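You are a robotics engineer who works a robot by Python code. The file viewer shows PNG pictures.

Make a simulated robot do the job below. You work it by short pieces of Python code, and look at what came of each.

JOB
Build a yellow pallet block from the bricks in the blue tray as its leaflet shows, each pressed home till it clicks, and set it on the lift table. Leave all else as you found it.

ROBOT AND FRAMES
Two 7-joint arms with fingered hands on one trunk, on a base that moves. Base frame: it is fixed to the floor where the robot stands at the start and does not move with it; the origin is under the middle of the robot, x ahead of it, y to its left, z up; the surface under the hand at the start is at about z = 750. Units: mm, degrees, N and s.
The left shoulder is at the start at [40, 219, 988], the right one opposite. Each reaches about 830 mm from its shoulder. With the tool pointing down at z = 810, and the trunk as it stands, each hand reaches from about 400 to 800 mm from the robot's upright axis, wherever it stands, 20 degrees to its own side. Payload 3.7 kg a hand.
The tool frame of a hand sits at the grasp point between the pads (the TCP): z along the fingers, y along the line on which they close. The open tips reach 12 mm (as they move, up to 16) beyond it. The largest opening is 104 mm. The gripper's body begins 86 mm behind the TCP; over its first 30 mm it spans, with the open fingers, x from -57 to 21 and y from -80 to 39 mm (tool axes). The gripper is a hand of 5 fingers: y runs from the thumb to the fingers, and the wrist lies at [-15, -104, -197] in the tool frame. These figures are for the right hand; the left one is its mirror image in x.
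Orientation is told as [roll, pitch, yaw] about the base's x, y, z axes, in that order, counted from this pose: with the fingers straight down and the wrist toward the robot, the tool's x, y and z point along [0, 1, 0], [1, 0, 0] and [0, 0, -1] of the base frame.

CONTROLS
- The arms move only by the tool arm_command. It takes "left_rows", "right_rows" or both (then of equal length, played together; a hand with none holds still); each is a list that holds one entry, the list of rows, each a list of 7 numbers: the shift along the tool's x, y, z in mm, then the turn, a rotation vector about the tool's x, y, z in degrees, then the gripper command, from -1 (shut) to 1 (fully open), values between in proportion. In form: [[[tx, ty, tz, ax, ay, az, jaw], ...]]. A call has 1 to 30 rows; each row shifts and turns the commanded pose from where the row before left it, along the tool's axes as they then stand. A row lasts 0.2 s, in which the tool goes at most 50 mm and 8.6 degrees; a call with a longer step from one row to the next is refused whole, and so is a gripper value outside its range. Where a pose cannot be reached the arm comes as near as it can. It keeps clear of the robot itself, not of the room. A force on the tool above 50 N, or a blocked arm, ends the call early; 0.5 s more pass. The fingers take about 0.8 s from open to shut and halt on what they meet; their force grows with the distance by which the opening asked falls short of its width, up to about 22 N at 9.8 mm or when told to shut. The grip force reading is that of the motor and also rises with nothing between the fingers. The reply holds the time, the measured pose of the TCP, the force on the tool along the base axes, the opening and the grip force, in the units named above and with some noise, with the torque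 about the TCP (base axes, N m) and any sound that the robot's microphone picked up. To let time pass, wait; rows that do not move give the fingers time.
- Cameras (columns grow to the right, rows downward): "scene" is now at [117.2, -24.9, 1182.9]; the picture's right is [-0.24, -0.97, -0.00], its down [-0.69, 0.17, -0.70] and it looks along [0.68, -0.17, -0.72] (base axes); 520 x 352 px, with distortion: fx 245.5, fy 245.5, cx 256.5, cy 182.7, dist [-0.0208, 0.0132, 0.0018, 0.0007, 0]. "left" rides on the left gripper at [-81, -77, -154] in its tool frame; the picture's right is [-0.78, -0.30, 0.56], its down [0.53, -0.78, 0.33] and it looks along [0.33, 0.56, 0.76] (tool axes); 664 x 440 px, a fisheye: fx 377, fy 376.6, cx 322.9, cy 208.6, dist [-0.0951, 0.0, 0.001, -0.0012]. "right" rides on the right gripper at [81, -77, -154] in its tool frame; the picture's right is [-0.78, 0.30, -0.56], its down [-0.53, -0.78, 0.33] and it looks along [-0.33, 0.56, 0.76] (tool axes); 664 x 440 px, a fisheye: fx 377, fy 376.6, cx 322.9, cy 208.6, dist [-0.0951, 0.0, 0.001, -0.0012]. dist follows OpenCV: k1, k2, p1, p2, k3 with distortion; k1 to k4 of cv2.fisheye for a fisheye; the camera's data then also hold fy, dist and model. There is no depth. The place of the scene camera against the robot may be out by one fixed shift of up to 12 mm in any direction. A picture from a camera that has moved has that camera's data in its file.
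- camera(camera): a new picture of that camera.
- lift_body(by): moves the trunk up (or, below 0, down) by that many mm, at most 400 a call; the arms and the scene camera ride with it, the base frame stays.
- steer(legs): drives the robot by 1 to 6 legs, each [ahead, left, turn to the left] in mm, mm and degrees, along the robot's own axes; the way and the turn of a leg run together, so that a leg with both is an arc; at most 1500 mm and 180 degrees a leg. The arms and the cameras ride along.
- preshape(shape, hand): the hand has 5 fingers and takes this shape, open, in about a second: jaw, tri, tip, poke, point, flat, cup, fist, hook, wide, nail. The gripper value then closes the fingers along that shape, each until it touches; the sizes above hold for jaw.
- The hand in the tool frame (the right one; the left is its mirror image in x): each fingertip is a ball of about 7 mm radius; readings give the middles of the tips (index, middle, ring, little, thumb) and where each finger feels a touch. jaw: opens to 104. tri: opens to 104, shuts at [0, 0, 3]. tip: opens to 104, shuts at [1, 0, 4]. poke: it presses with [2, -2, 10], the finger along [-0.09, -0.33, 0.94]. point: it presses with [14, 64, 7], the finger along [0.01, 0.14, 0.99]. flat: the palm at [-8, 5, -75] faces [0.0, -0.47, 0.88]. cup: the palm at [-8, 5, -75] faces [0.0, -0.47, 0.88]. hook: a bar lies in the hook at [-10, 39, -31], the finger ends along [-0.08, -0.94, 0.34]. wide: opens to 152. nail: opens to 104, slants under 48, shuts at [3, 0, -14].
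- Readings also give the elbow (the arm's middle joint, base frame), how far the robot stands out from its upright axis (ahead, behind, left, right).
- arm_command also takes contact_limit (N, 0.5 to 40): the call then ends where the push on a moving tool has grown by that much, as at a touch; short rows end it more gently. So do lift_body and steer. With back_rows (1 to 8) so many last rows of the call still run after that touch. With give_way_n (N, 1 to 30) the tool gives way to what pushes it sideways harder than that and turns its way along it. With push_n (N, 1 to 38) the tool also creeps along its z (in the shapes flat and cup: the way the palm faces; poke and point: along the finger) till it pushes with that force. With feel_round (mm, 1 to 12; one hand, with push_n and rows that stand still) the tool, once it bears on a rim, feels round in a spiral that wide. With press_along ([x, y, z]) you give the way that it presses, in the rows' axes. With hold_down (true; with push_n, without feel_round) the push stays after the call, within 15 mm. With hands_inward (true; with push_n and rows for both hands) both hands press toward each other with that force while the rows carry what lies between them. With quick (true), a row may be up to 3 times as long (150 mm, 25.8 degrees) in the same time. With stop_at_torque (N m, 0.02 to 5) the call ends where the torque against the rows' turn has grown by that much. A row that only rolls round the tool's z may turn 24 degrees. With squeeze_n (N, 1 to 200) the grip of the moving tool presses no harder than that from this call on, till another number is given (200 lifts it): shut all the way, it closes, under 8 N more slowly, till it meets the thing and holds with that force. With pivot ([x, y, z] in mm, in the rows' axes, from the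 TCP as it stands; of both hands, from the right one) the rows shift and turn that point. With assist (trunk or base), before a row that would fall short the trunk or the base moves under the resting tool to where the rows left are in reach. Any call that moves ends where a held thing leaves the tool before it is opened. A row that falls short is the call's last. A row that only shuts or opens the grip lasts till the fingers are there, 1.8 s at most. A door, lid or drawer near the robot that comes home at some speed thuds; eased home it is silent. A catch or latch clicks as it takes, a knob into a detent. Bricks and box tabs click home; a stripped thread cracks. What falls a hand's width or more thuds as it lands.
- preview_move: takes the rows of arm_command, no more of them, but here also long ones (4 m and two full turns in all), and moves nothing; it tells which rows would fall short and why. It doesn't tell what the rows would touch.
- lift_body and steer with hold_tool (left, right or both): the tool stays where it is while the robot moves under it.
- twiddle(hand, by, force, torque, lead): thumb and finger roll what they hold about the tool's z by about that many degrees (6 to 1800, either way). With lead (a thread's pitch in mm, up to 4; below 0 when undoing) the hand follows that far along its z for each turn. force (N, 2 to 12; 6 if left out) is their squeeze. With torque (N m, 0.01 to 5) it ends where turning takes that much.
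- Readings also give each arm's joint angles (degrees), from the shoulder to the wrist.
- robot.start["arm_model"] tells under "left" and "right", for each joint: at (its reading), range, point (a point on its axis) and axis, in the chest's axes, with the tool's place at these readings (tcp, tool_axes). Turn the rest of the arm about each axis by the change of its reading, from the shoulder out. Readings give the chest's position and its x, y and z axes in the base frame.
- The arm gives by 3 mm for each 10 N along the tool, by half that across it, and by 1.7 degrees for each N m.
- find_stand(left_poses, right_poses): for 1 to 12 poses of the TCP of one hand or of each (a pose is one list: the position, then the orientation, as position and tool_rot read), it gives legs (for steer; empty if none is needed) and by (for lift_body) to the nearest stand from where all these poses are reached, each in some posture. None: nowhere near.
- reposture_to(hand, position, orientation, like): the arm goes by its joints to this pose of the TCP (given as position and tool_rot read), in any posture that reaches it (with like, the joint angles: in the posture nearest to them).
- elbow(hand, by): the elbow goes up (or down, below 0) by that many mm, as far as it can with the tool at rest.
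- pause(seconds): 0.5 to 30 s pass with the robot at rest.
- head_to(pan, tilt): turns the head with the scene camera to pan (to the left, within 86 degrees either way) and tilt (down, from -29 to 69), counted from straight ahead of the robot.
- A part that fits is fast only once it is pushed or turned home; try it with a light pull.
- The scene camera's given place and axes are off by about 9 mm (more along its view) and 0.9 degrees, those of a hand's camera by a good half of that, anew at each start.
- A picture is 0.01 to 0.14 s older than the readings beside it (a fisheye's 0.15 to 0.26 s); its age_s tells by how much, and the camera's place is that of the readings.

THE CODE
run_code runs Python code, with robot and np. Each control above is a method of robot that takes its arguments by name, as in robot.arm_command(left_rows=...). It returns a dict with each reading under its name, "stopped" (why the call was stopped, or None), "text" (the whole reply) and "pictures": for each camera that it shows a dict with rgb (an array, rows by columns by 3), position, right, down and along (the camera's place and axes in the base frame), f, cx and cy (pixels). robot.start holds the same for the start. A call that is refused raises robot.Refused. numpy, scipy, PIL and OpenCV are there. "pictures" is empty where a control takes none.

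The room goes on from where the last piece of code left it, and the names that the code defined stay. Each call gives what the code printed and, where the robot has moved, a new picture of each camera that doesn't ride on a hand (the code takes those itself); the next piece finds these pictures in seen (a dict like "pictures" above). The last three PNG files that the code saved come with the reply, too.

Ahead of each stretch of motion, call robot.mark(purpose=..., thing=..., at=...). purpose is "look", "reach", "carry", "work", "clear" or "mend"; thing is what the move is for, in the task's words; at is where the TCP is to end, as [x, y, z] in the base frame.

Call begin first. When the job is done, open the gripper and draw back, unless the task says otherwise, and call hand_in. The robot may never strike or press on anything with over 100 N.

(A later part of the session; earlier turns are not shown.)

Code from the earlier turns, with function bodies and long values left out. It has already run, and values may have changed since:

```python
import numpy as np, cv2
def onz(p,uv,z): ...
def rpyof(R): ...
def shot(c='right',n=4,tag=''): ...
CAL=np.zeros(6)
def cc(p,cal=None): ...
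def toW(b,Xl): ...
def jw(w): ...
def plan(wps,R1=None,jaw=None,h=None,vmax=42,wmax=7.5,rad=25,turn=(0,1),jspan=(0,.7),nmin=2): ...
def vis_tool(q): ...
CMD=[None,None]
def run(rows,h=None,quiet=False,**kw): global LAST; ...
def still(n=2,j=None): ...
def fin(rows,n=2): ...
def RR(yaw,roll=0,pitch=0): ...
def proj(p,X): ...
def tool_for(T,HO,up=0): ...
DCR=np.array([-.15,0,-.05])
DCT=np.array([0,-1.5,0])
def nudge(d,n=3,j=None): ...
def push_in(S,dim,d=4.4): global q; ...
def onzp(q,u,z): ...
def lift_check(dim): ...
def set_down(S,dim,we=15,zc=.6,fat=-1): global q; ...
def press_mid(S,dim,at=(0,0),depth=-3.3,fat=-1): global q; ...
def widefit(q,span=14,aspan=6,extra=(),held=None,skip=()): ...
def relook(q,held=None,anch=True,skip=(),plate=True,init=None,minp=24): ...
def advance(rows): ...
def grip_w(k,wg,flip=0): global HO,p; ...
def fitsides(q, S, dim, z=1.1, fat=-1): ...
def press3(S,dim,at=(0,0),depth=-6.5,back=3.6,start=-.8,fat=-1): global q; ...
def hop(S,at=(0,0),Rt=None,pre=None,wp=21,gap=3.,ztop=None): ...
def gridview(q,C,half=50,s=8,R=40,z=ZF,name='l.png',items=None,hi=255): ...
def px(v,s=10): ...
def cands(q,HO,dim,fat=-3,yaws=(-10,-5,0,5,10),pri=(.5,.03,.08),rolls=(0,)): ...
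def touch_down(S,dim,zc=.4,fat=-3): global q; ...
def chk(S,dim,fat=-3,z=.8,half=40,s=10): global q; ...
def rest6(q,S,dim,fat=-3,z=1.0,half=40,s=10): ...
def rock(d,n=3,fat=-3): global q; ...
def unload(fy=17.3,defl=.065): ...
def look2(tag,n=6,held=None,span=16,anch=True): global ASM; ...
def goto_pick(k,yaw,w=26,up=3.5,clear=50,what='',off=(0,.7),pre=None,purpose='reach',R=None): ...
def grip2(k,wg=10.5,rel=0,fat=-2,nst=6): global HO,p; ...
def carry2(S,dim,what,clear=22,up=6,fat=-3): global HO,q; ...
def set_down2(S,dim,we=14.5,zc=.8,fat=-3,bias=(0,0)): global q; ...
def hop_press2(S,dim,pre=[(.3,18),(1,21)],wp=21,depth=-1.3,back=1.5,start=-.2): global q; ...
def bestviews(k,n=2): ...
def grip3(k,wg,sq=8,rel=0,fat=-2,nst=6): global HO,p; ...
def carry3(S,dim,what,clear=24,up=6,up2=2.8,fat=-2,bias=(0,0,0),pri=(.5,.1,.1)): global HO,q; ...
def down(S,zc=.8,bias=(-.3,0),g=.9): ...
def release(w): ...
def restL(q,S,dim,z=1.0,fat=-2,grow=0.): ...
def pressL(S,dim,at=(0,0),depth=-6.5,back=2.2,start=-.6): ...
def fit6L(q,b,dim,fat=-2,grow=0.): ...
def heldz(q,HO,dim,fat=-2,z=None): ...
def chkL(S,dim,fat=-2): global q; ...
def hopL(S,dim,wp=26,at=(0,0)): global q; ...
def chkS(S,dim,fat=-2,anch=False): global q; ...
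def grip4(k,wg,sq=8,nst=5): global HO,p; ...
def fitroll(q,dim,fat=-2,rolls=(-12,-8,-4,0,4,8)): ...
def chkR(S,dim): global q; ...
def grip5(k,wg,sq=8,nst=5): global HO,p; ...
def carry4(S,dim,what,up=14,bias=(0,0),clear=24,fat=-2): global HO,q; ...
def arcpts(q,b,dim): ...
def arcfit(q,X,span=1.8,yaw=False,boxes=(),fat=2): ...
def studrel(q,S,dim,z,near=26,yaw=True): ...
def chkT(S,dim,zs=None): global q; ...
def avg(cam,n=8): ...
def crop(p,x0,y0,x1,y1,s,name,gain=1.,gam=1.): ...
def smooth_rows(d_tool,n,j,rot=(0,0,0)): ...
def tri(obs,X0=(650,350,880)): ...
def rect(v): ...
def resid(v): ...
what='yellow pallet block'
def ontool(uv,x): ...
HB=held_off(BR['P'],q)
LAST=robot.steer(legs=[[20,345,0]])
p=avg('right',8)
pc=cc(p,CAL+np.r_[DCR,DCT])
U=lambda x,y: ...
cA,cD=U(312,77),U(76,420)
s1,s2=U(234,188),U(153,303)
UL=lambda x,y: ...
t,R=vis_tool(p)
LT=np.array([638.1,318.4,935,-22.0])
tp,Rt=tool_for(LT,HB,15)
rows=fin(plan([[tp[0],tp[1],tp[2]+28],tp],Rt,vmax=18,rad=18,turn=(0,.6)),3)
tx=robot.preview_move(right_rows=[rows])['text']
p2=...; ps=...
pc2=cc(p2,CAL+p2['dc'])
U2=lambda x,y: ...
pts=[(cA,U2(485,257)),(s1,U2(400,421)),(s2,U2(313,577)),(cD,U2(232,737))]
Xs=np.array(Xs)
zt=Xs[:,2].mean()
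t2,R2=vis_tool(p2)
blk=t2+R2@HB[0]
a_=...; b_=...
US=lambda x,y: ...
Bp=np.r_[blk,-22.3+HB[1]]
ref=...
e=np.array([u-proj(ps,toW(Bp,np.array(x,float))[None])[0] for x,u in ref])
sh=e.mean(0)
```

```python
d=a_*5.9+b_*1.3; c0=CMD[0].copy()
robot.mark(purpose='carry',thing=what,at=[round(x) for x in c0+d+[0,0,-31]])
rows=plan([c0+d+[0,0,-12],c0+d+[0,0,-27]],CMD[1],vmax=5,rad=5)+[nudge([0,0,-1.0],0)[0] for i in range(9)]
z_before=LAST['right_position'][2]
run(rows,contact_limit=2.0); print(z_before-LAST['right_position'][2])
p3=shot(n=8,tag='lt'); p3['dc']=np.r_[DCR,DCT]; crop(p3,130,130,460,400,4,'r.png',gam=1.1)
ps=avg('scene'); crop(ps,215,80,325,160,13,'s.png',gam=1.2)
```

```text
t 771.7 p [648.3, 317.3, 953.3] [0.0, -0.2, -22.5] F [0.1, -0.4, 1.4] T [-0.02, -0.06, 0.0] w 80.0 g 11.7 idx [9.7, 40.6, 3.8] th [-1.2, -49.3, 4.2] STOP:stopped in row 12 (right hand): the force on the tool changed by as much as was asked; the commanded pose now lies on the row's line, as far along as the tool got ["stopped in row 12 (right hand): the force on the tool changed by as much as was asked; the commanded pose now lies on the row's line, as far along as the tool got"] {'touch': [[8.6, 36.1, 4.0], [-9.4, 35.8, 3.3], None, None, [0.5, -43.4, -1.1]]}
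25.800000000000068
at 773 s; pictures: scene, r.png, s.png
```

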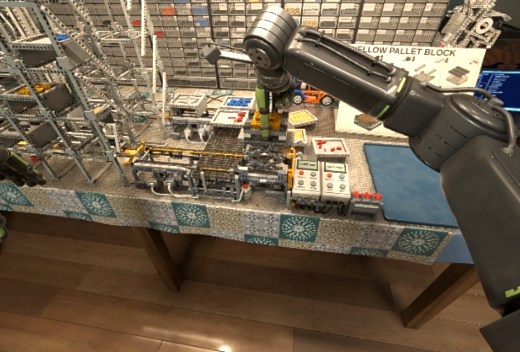

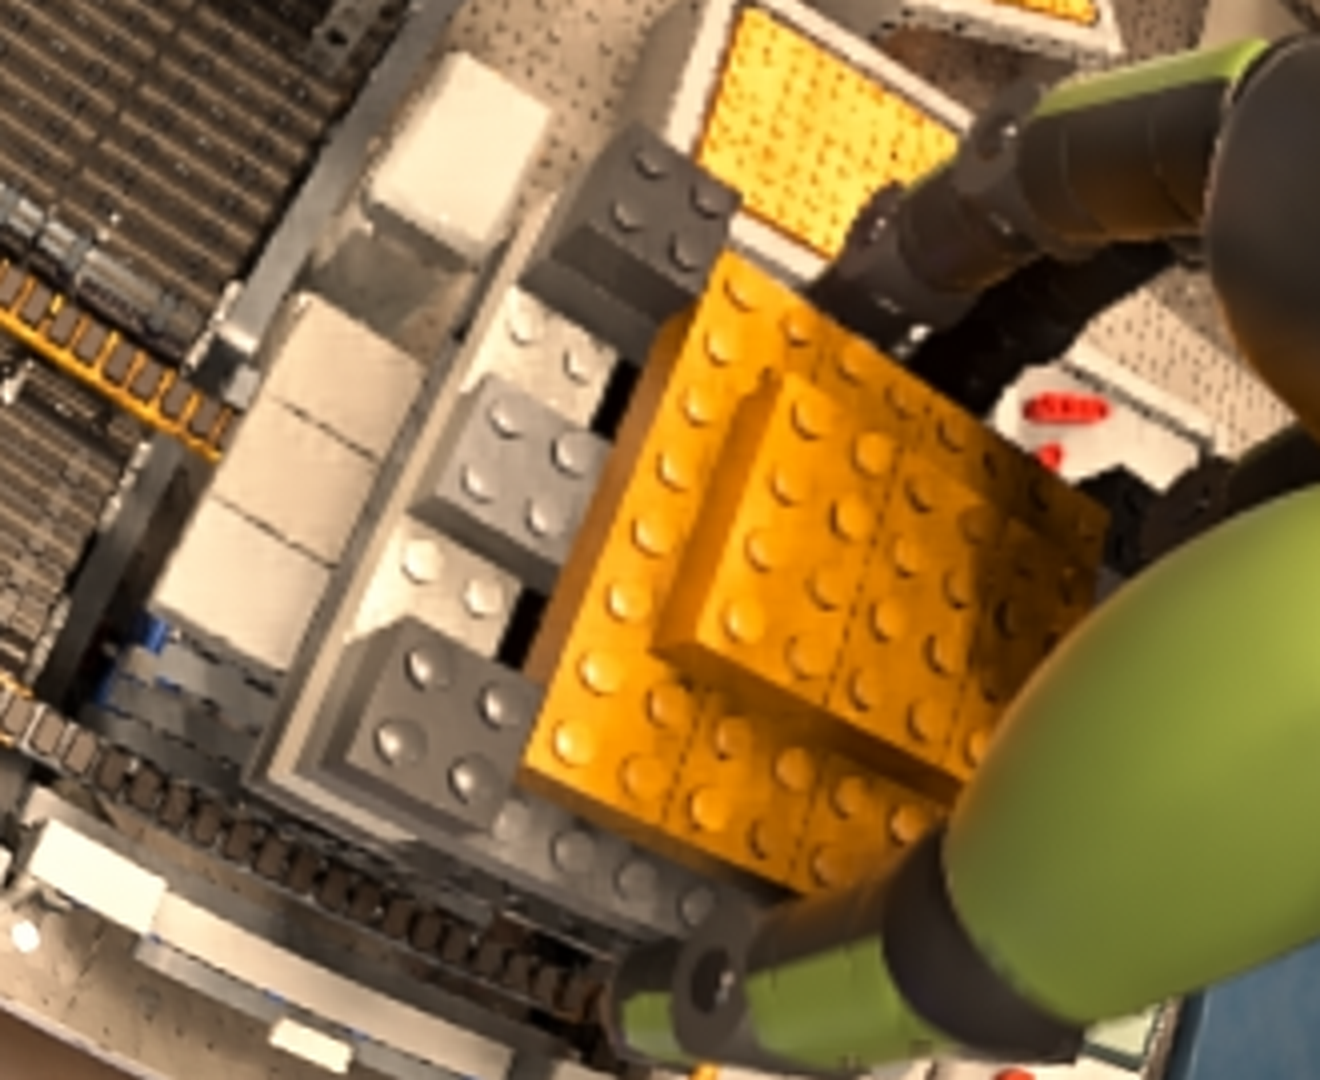

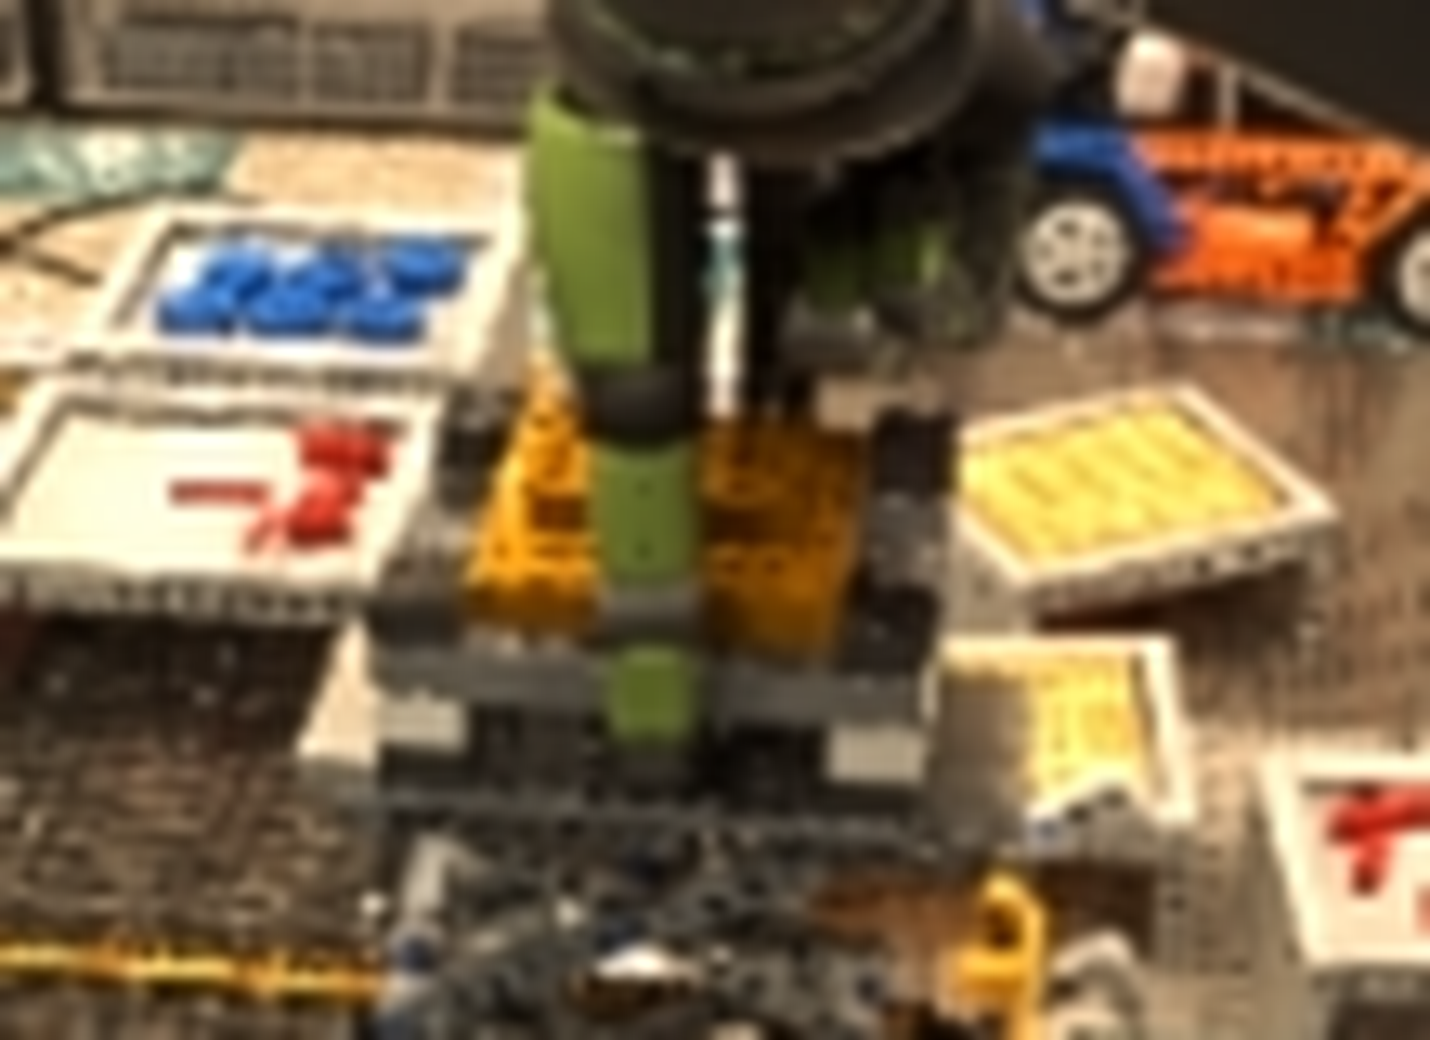

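```python
pc3=cc(p3,CAL+p3['dc']); U3=lambda x,y: np.array([130+x/4-.5,130+y/4-.5])
t3,R3=vis_tool(p3); blk=t3+R3@HB[0]; print('block bottom',blk.round(1))
u3=[U3(305,295),U3(264,396),U3(212,496),U3(152,603)]
for (u1,u2),u in zip(pts,u3):
    X_,f_=tri([(pc,u1),(pc2,u2),(pc3,u)]); print(X_.round(1),f_.round(1))
E=np.array([onz(pc3,u,blk[2]) for u in u3]); print(((E-blk)@np.array([a_,b_]).T).round(1))
LAST=robot.pause(seconds=.5); print({k:v for k,v in LAST.items() if k.startswith('right') and ('force' in k or 'touch' in k or 'torque' in k or 'position' in k)})
```

```text
block bottom [644.1 317.7 924.8]
[689.5 371.1 921.3] [ 0.6 -0.6 -1.4  1.9  0.9 -1.2]
[673.7 376.5 923.3] [-0.   0.   0.4  1.  -0.3 -0.9]
[659.6 382.2 923.1] [-0.1 -0.   0.9  0.8 -0.8 -0.6]
[645.8 388.2 921.6] [-0.4  0.5  0.1  0.8  0.1 -1. ]
[[ 19.5  66.9]
 [  4.5  65.3]
 [-10.4  65.3]
 [-26.1  66.1]]
{'right_position': [649.5, 317.0, 952.6], 'right_contact_force': [0.1, -0.3, -0.7], 'right_mean force': [-0.08, 0.04, 0.74], 'right_ft_torque': [0.02, -0.01, 0.01], 'right_gripper_force': 12.3, 'right_touch': [[8.6, 35.9, 4.4], [-8.7, 36.2, 4.0], None, None, [-0.3, -44.1, 1.3]]}
at 776 s; pictures: scene
```

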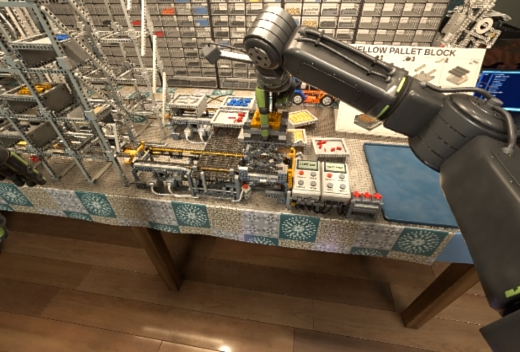

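```python
CMD[0]=t3.copy(); CMD[1]=RR(-22.6)
robot.mark(purpose='clear',thing=what,at=[560,290,1050])
run(still(2,jw(86))+still(3,1.0),squeeze_n=200); print(LAST['right_fingertips'],LAST.get('right_touch'))
p3=shot(n=6,tag='lt'); crop(p3,130,130,460,420,3.6,'r.png',gam=1.1)
```

```text
t 782.0 p [649.6, 317.0, 952.6] [0.0, -0.1, -22.5] F [0.2, -0.6, 0.1] T [0.0, -0.02, 0.03] w 96.7 g 0.1 idx [9.5, 56.8, 3.8] th [-0.1, -58.7, 1.9]   {'mean force': [0.09, 0.02, 0.0]}
[[9.5, 56.8, 3.8], [-8.8, 58.8, 3.7], [-24.8, -7.6, -56.1], [-35.8, -9.0, -61.3], [-0.1, -58.7, 1.9]] None
at 782 s; pictures: scene, r.png
```

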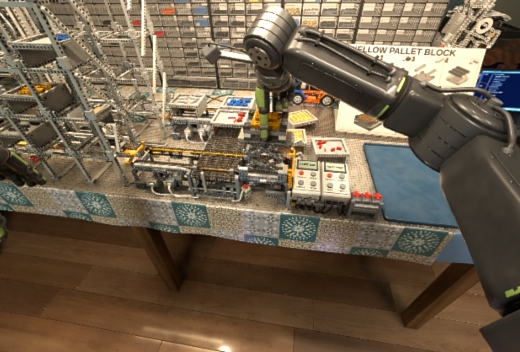

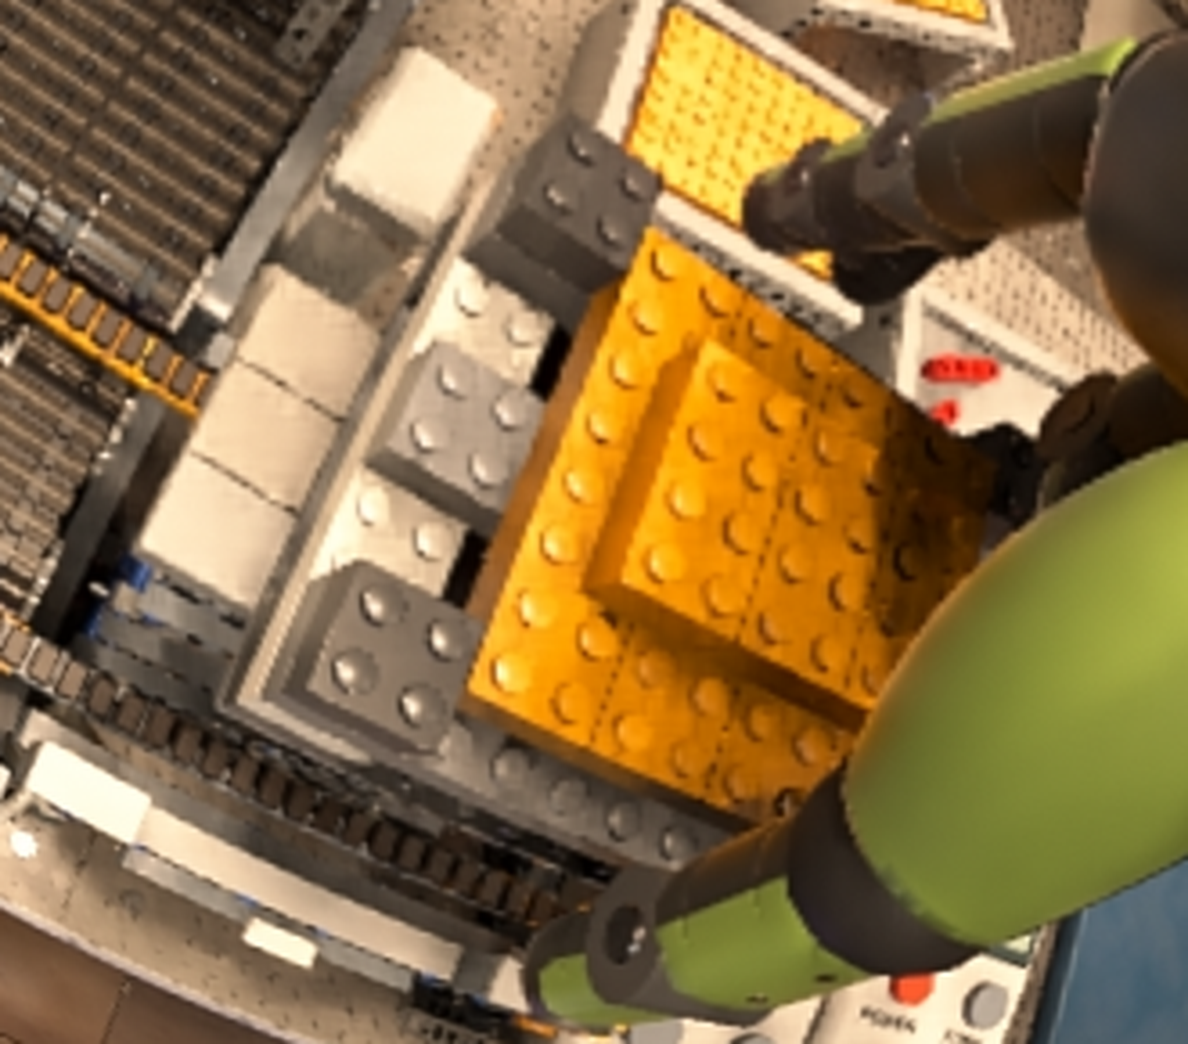

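```python
c0=CMD[0].copy(); tgt=np.array([545,200,1055.])
robot.mark(purpose='clear',thing=what,at=[round(x) for x in tgt])
rows=fin(plan([c0+[0,0,98],tgt],CMD[1],vmax=26,rad=24),2)
tx=robot.preview_move(right_rows=[rows])['text']; print(tx)
if tx.startswith('every row is in reach'):
    run(rows)
    p4=shot(n=8,tag='end'); crop(p4,0,0,400,400,3,'r.png',gam=1.0)
    ps=avg('scene'); crop(ps,215,80,345,200,9,'s.png',gam=1.0)
```

```text
every row is in reach
right fingertips at the last pose, as now bent (base frame): [[603.0, 189.0, 1049.0], [598.0, 172.0, 1049.0], [531.0, 182.0, 1109.0], [525.0, 173.0, 1115.0], [493.0, 225.0, 1051.0]]
t 785.4 p [545.8, 203.6, 1053.1] [0.1, -0.1, -22.5] F [0.1, -0.4, -0.9] T [0.03, -0.02, -0.01] w 96.7 g 0.2 idx [9.5, 56.8, 3.8] th [-0.1, -58.7, 1.9]   {'mean force': [0.28, 0.22, -0.13]}
at 787 s; pictures: scene, r.png, s.png
```

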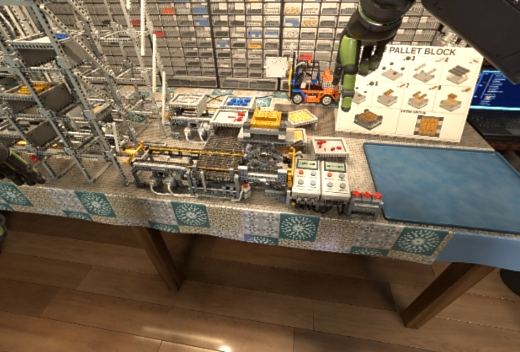

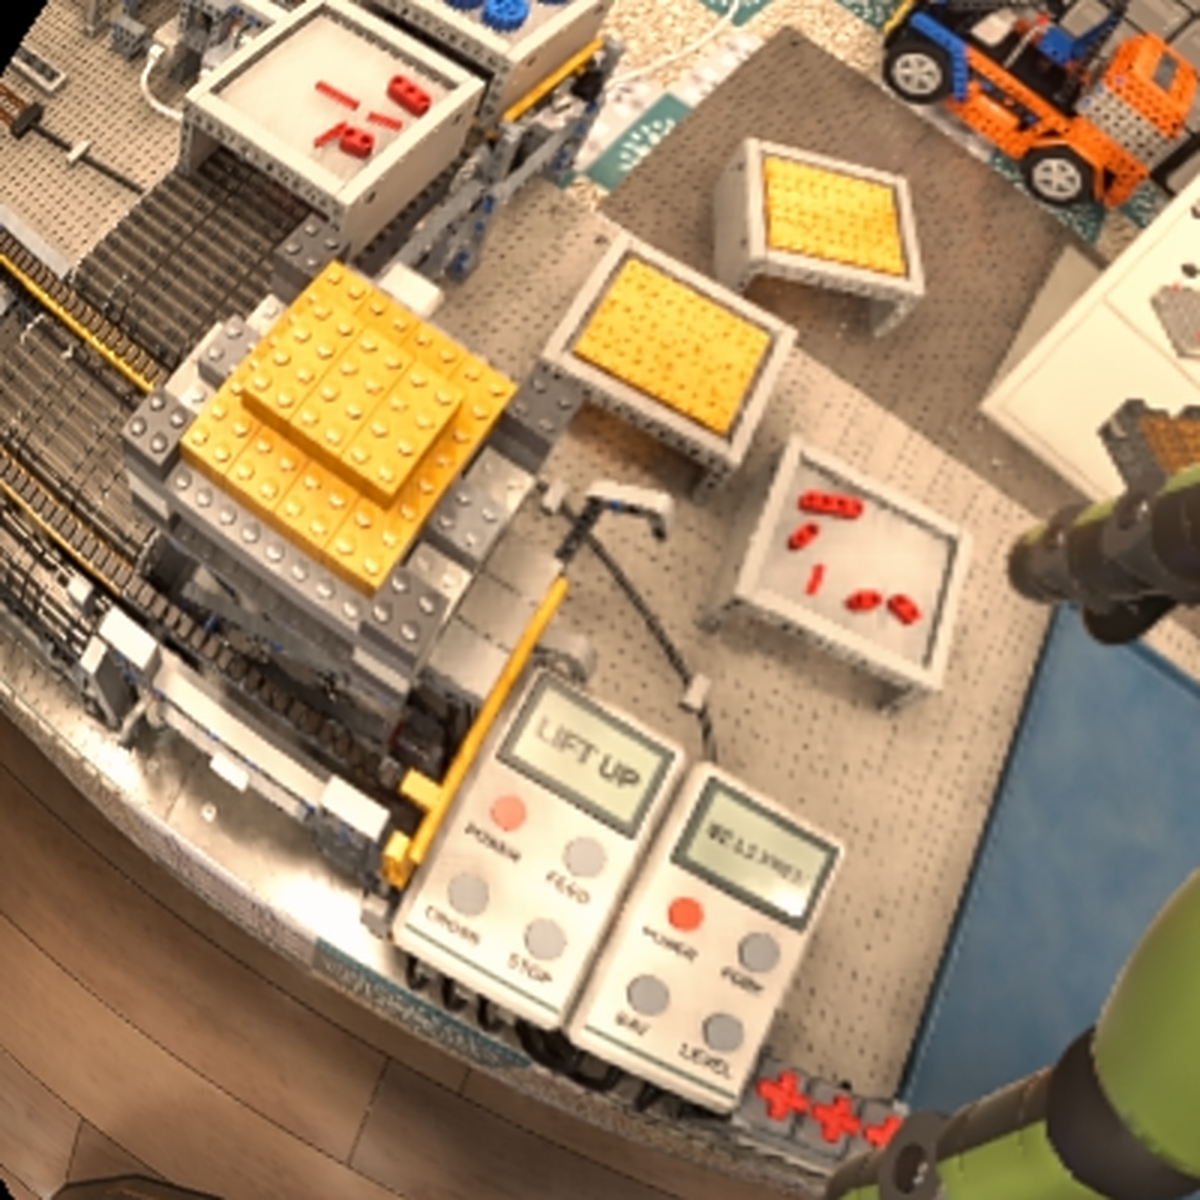

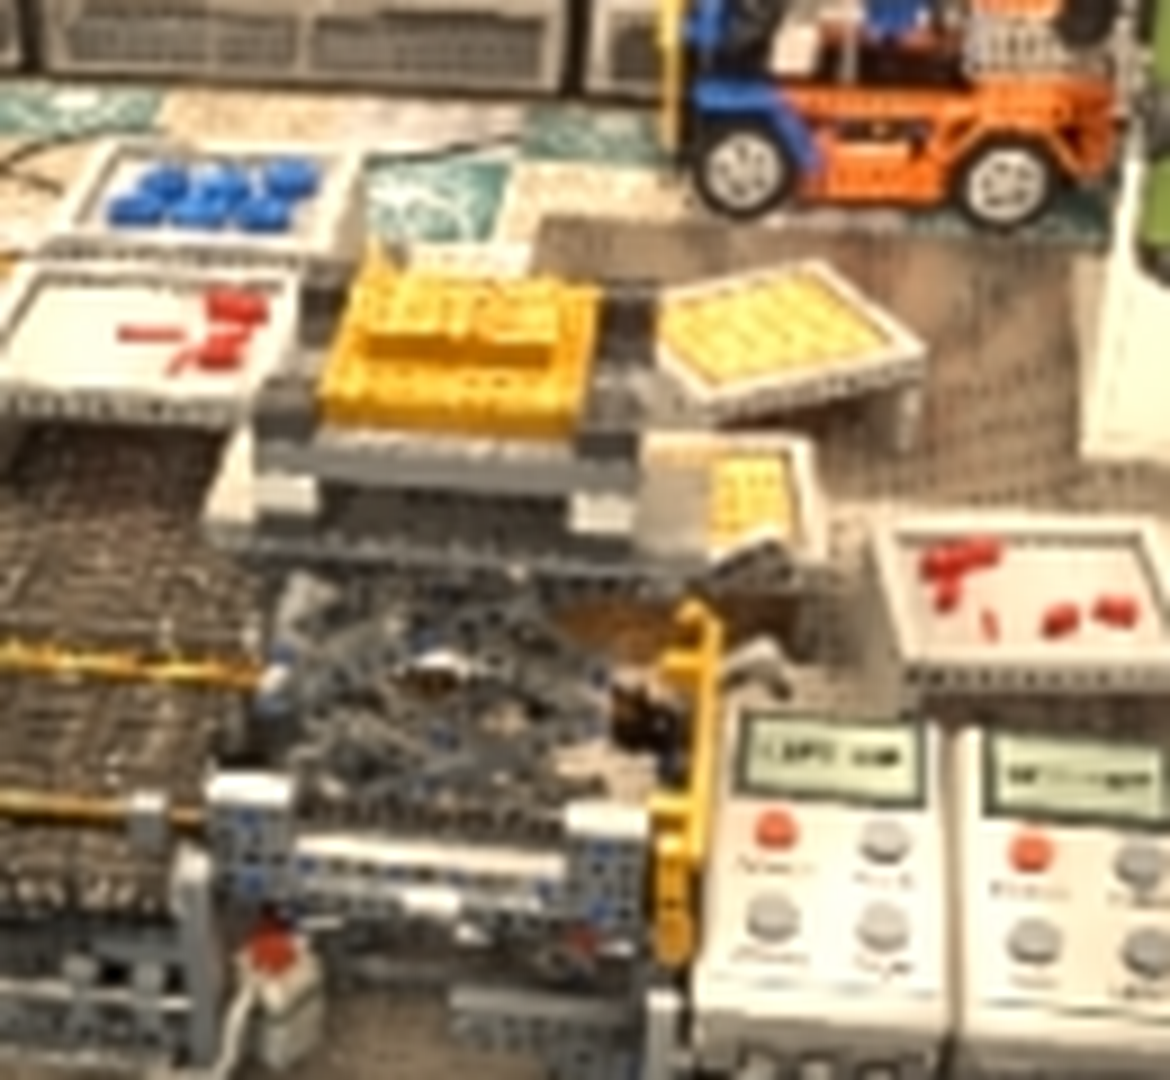

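```python
crop(ps,325,35,490,150,8,'s.png',gam=1.3)
p0s=dict(robot.start['pictures']['scene']); p0s['rgb']=p0s['rgb'].astype(float)
crop(p0s,150,0,420,240,4.5,'s0.png'); crop(ps,330,110,520,260,6,'s1.png')
```

```text
at 787 s; pictures: s.png, s0.png, s1.png
```

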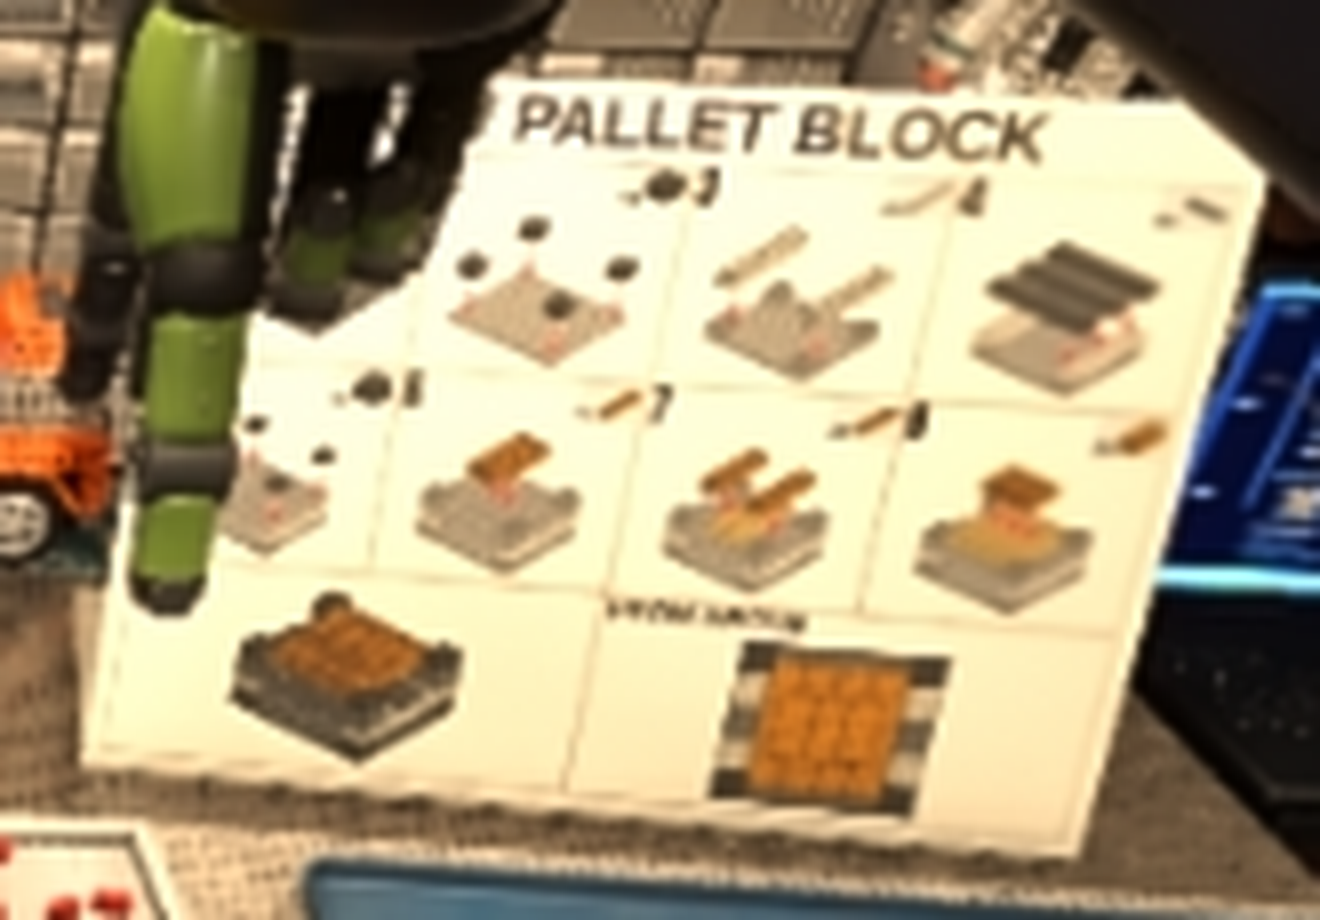

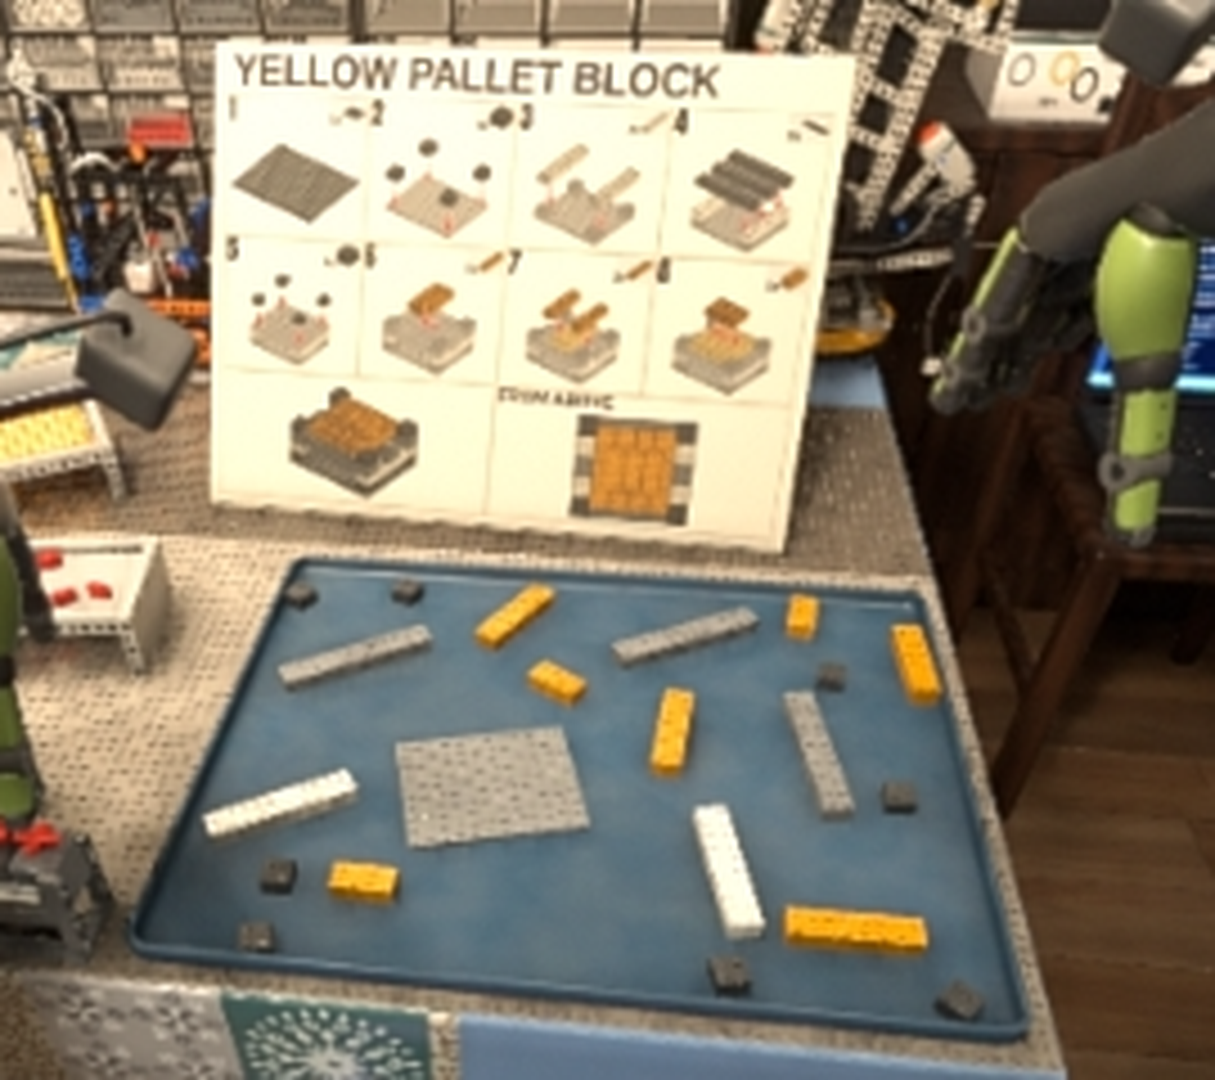

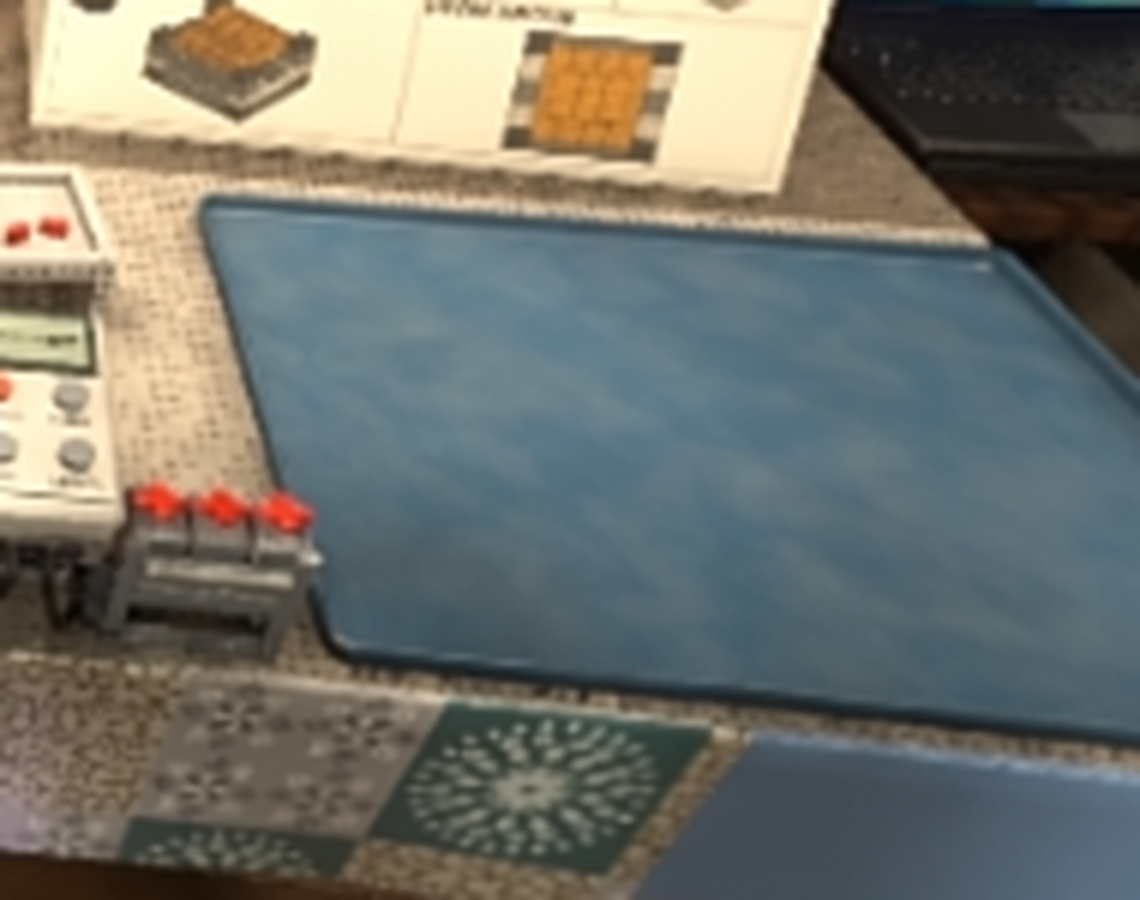

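Request:
hand_in()

```text
Handed in.
```

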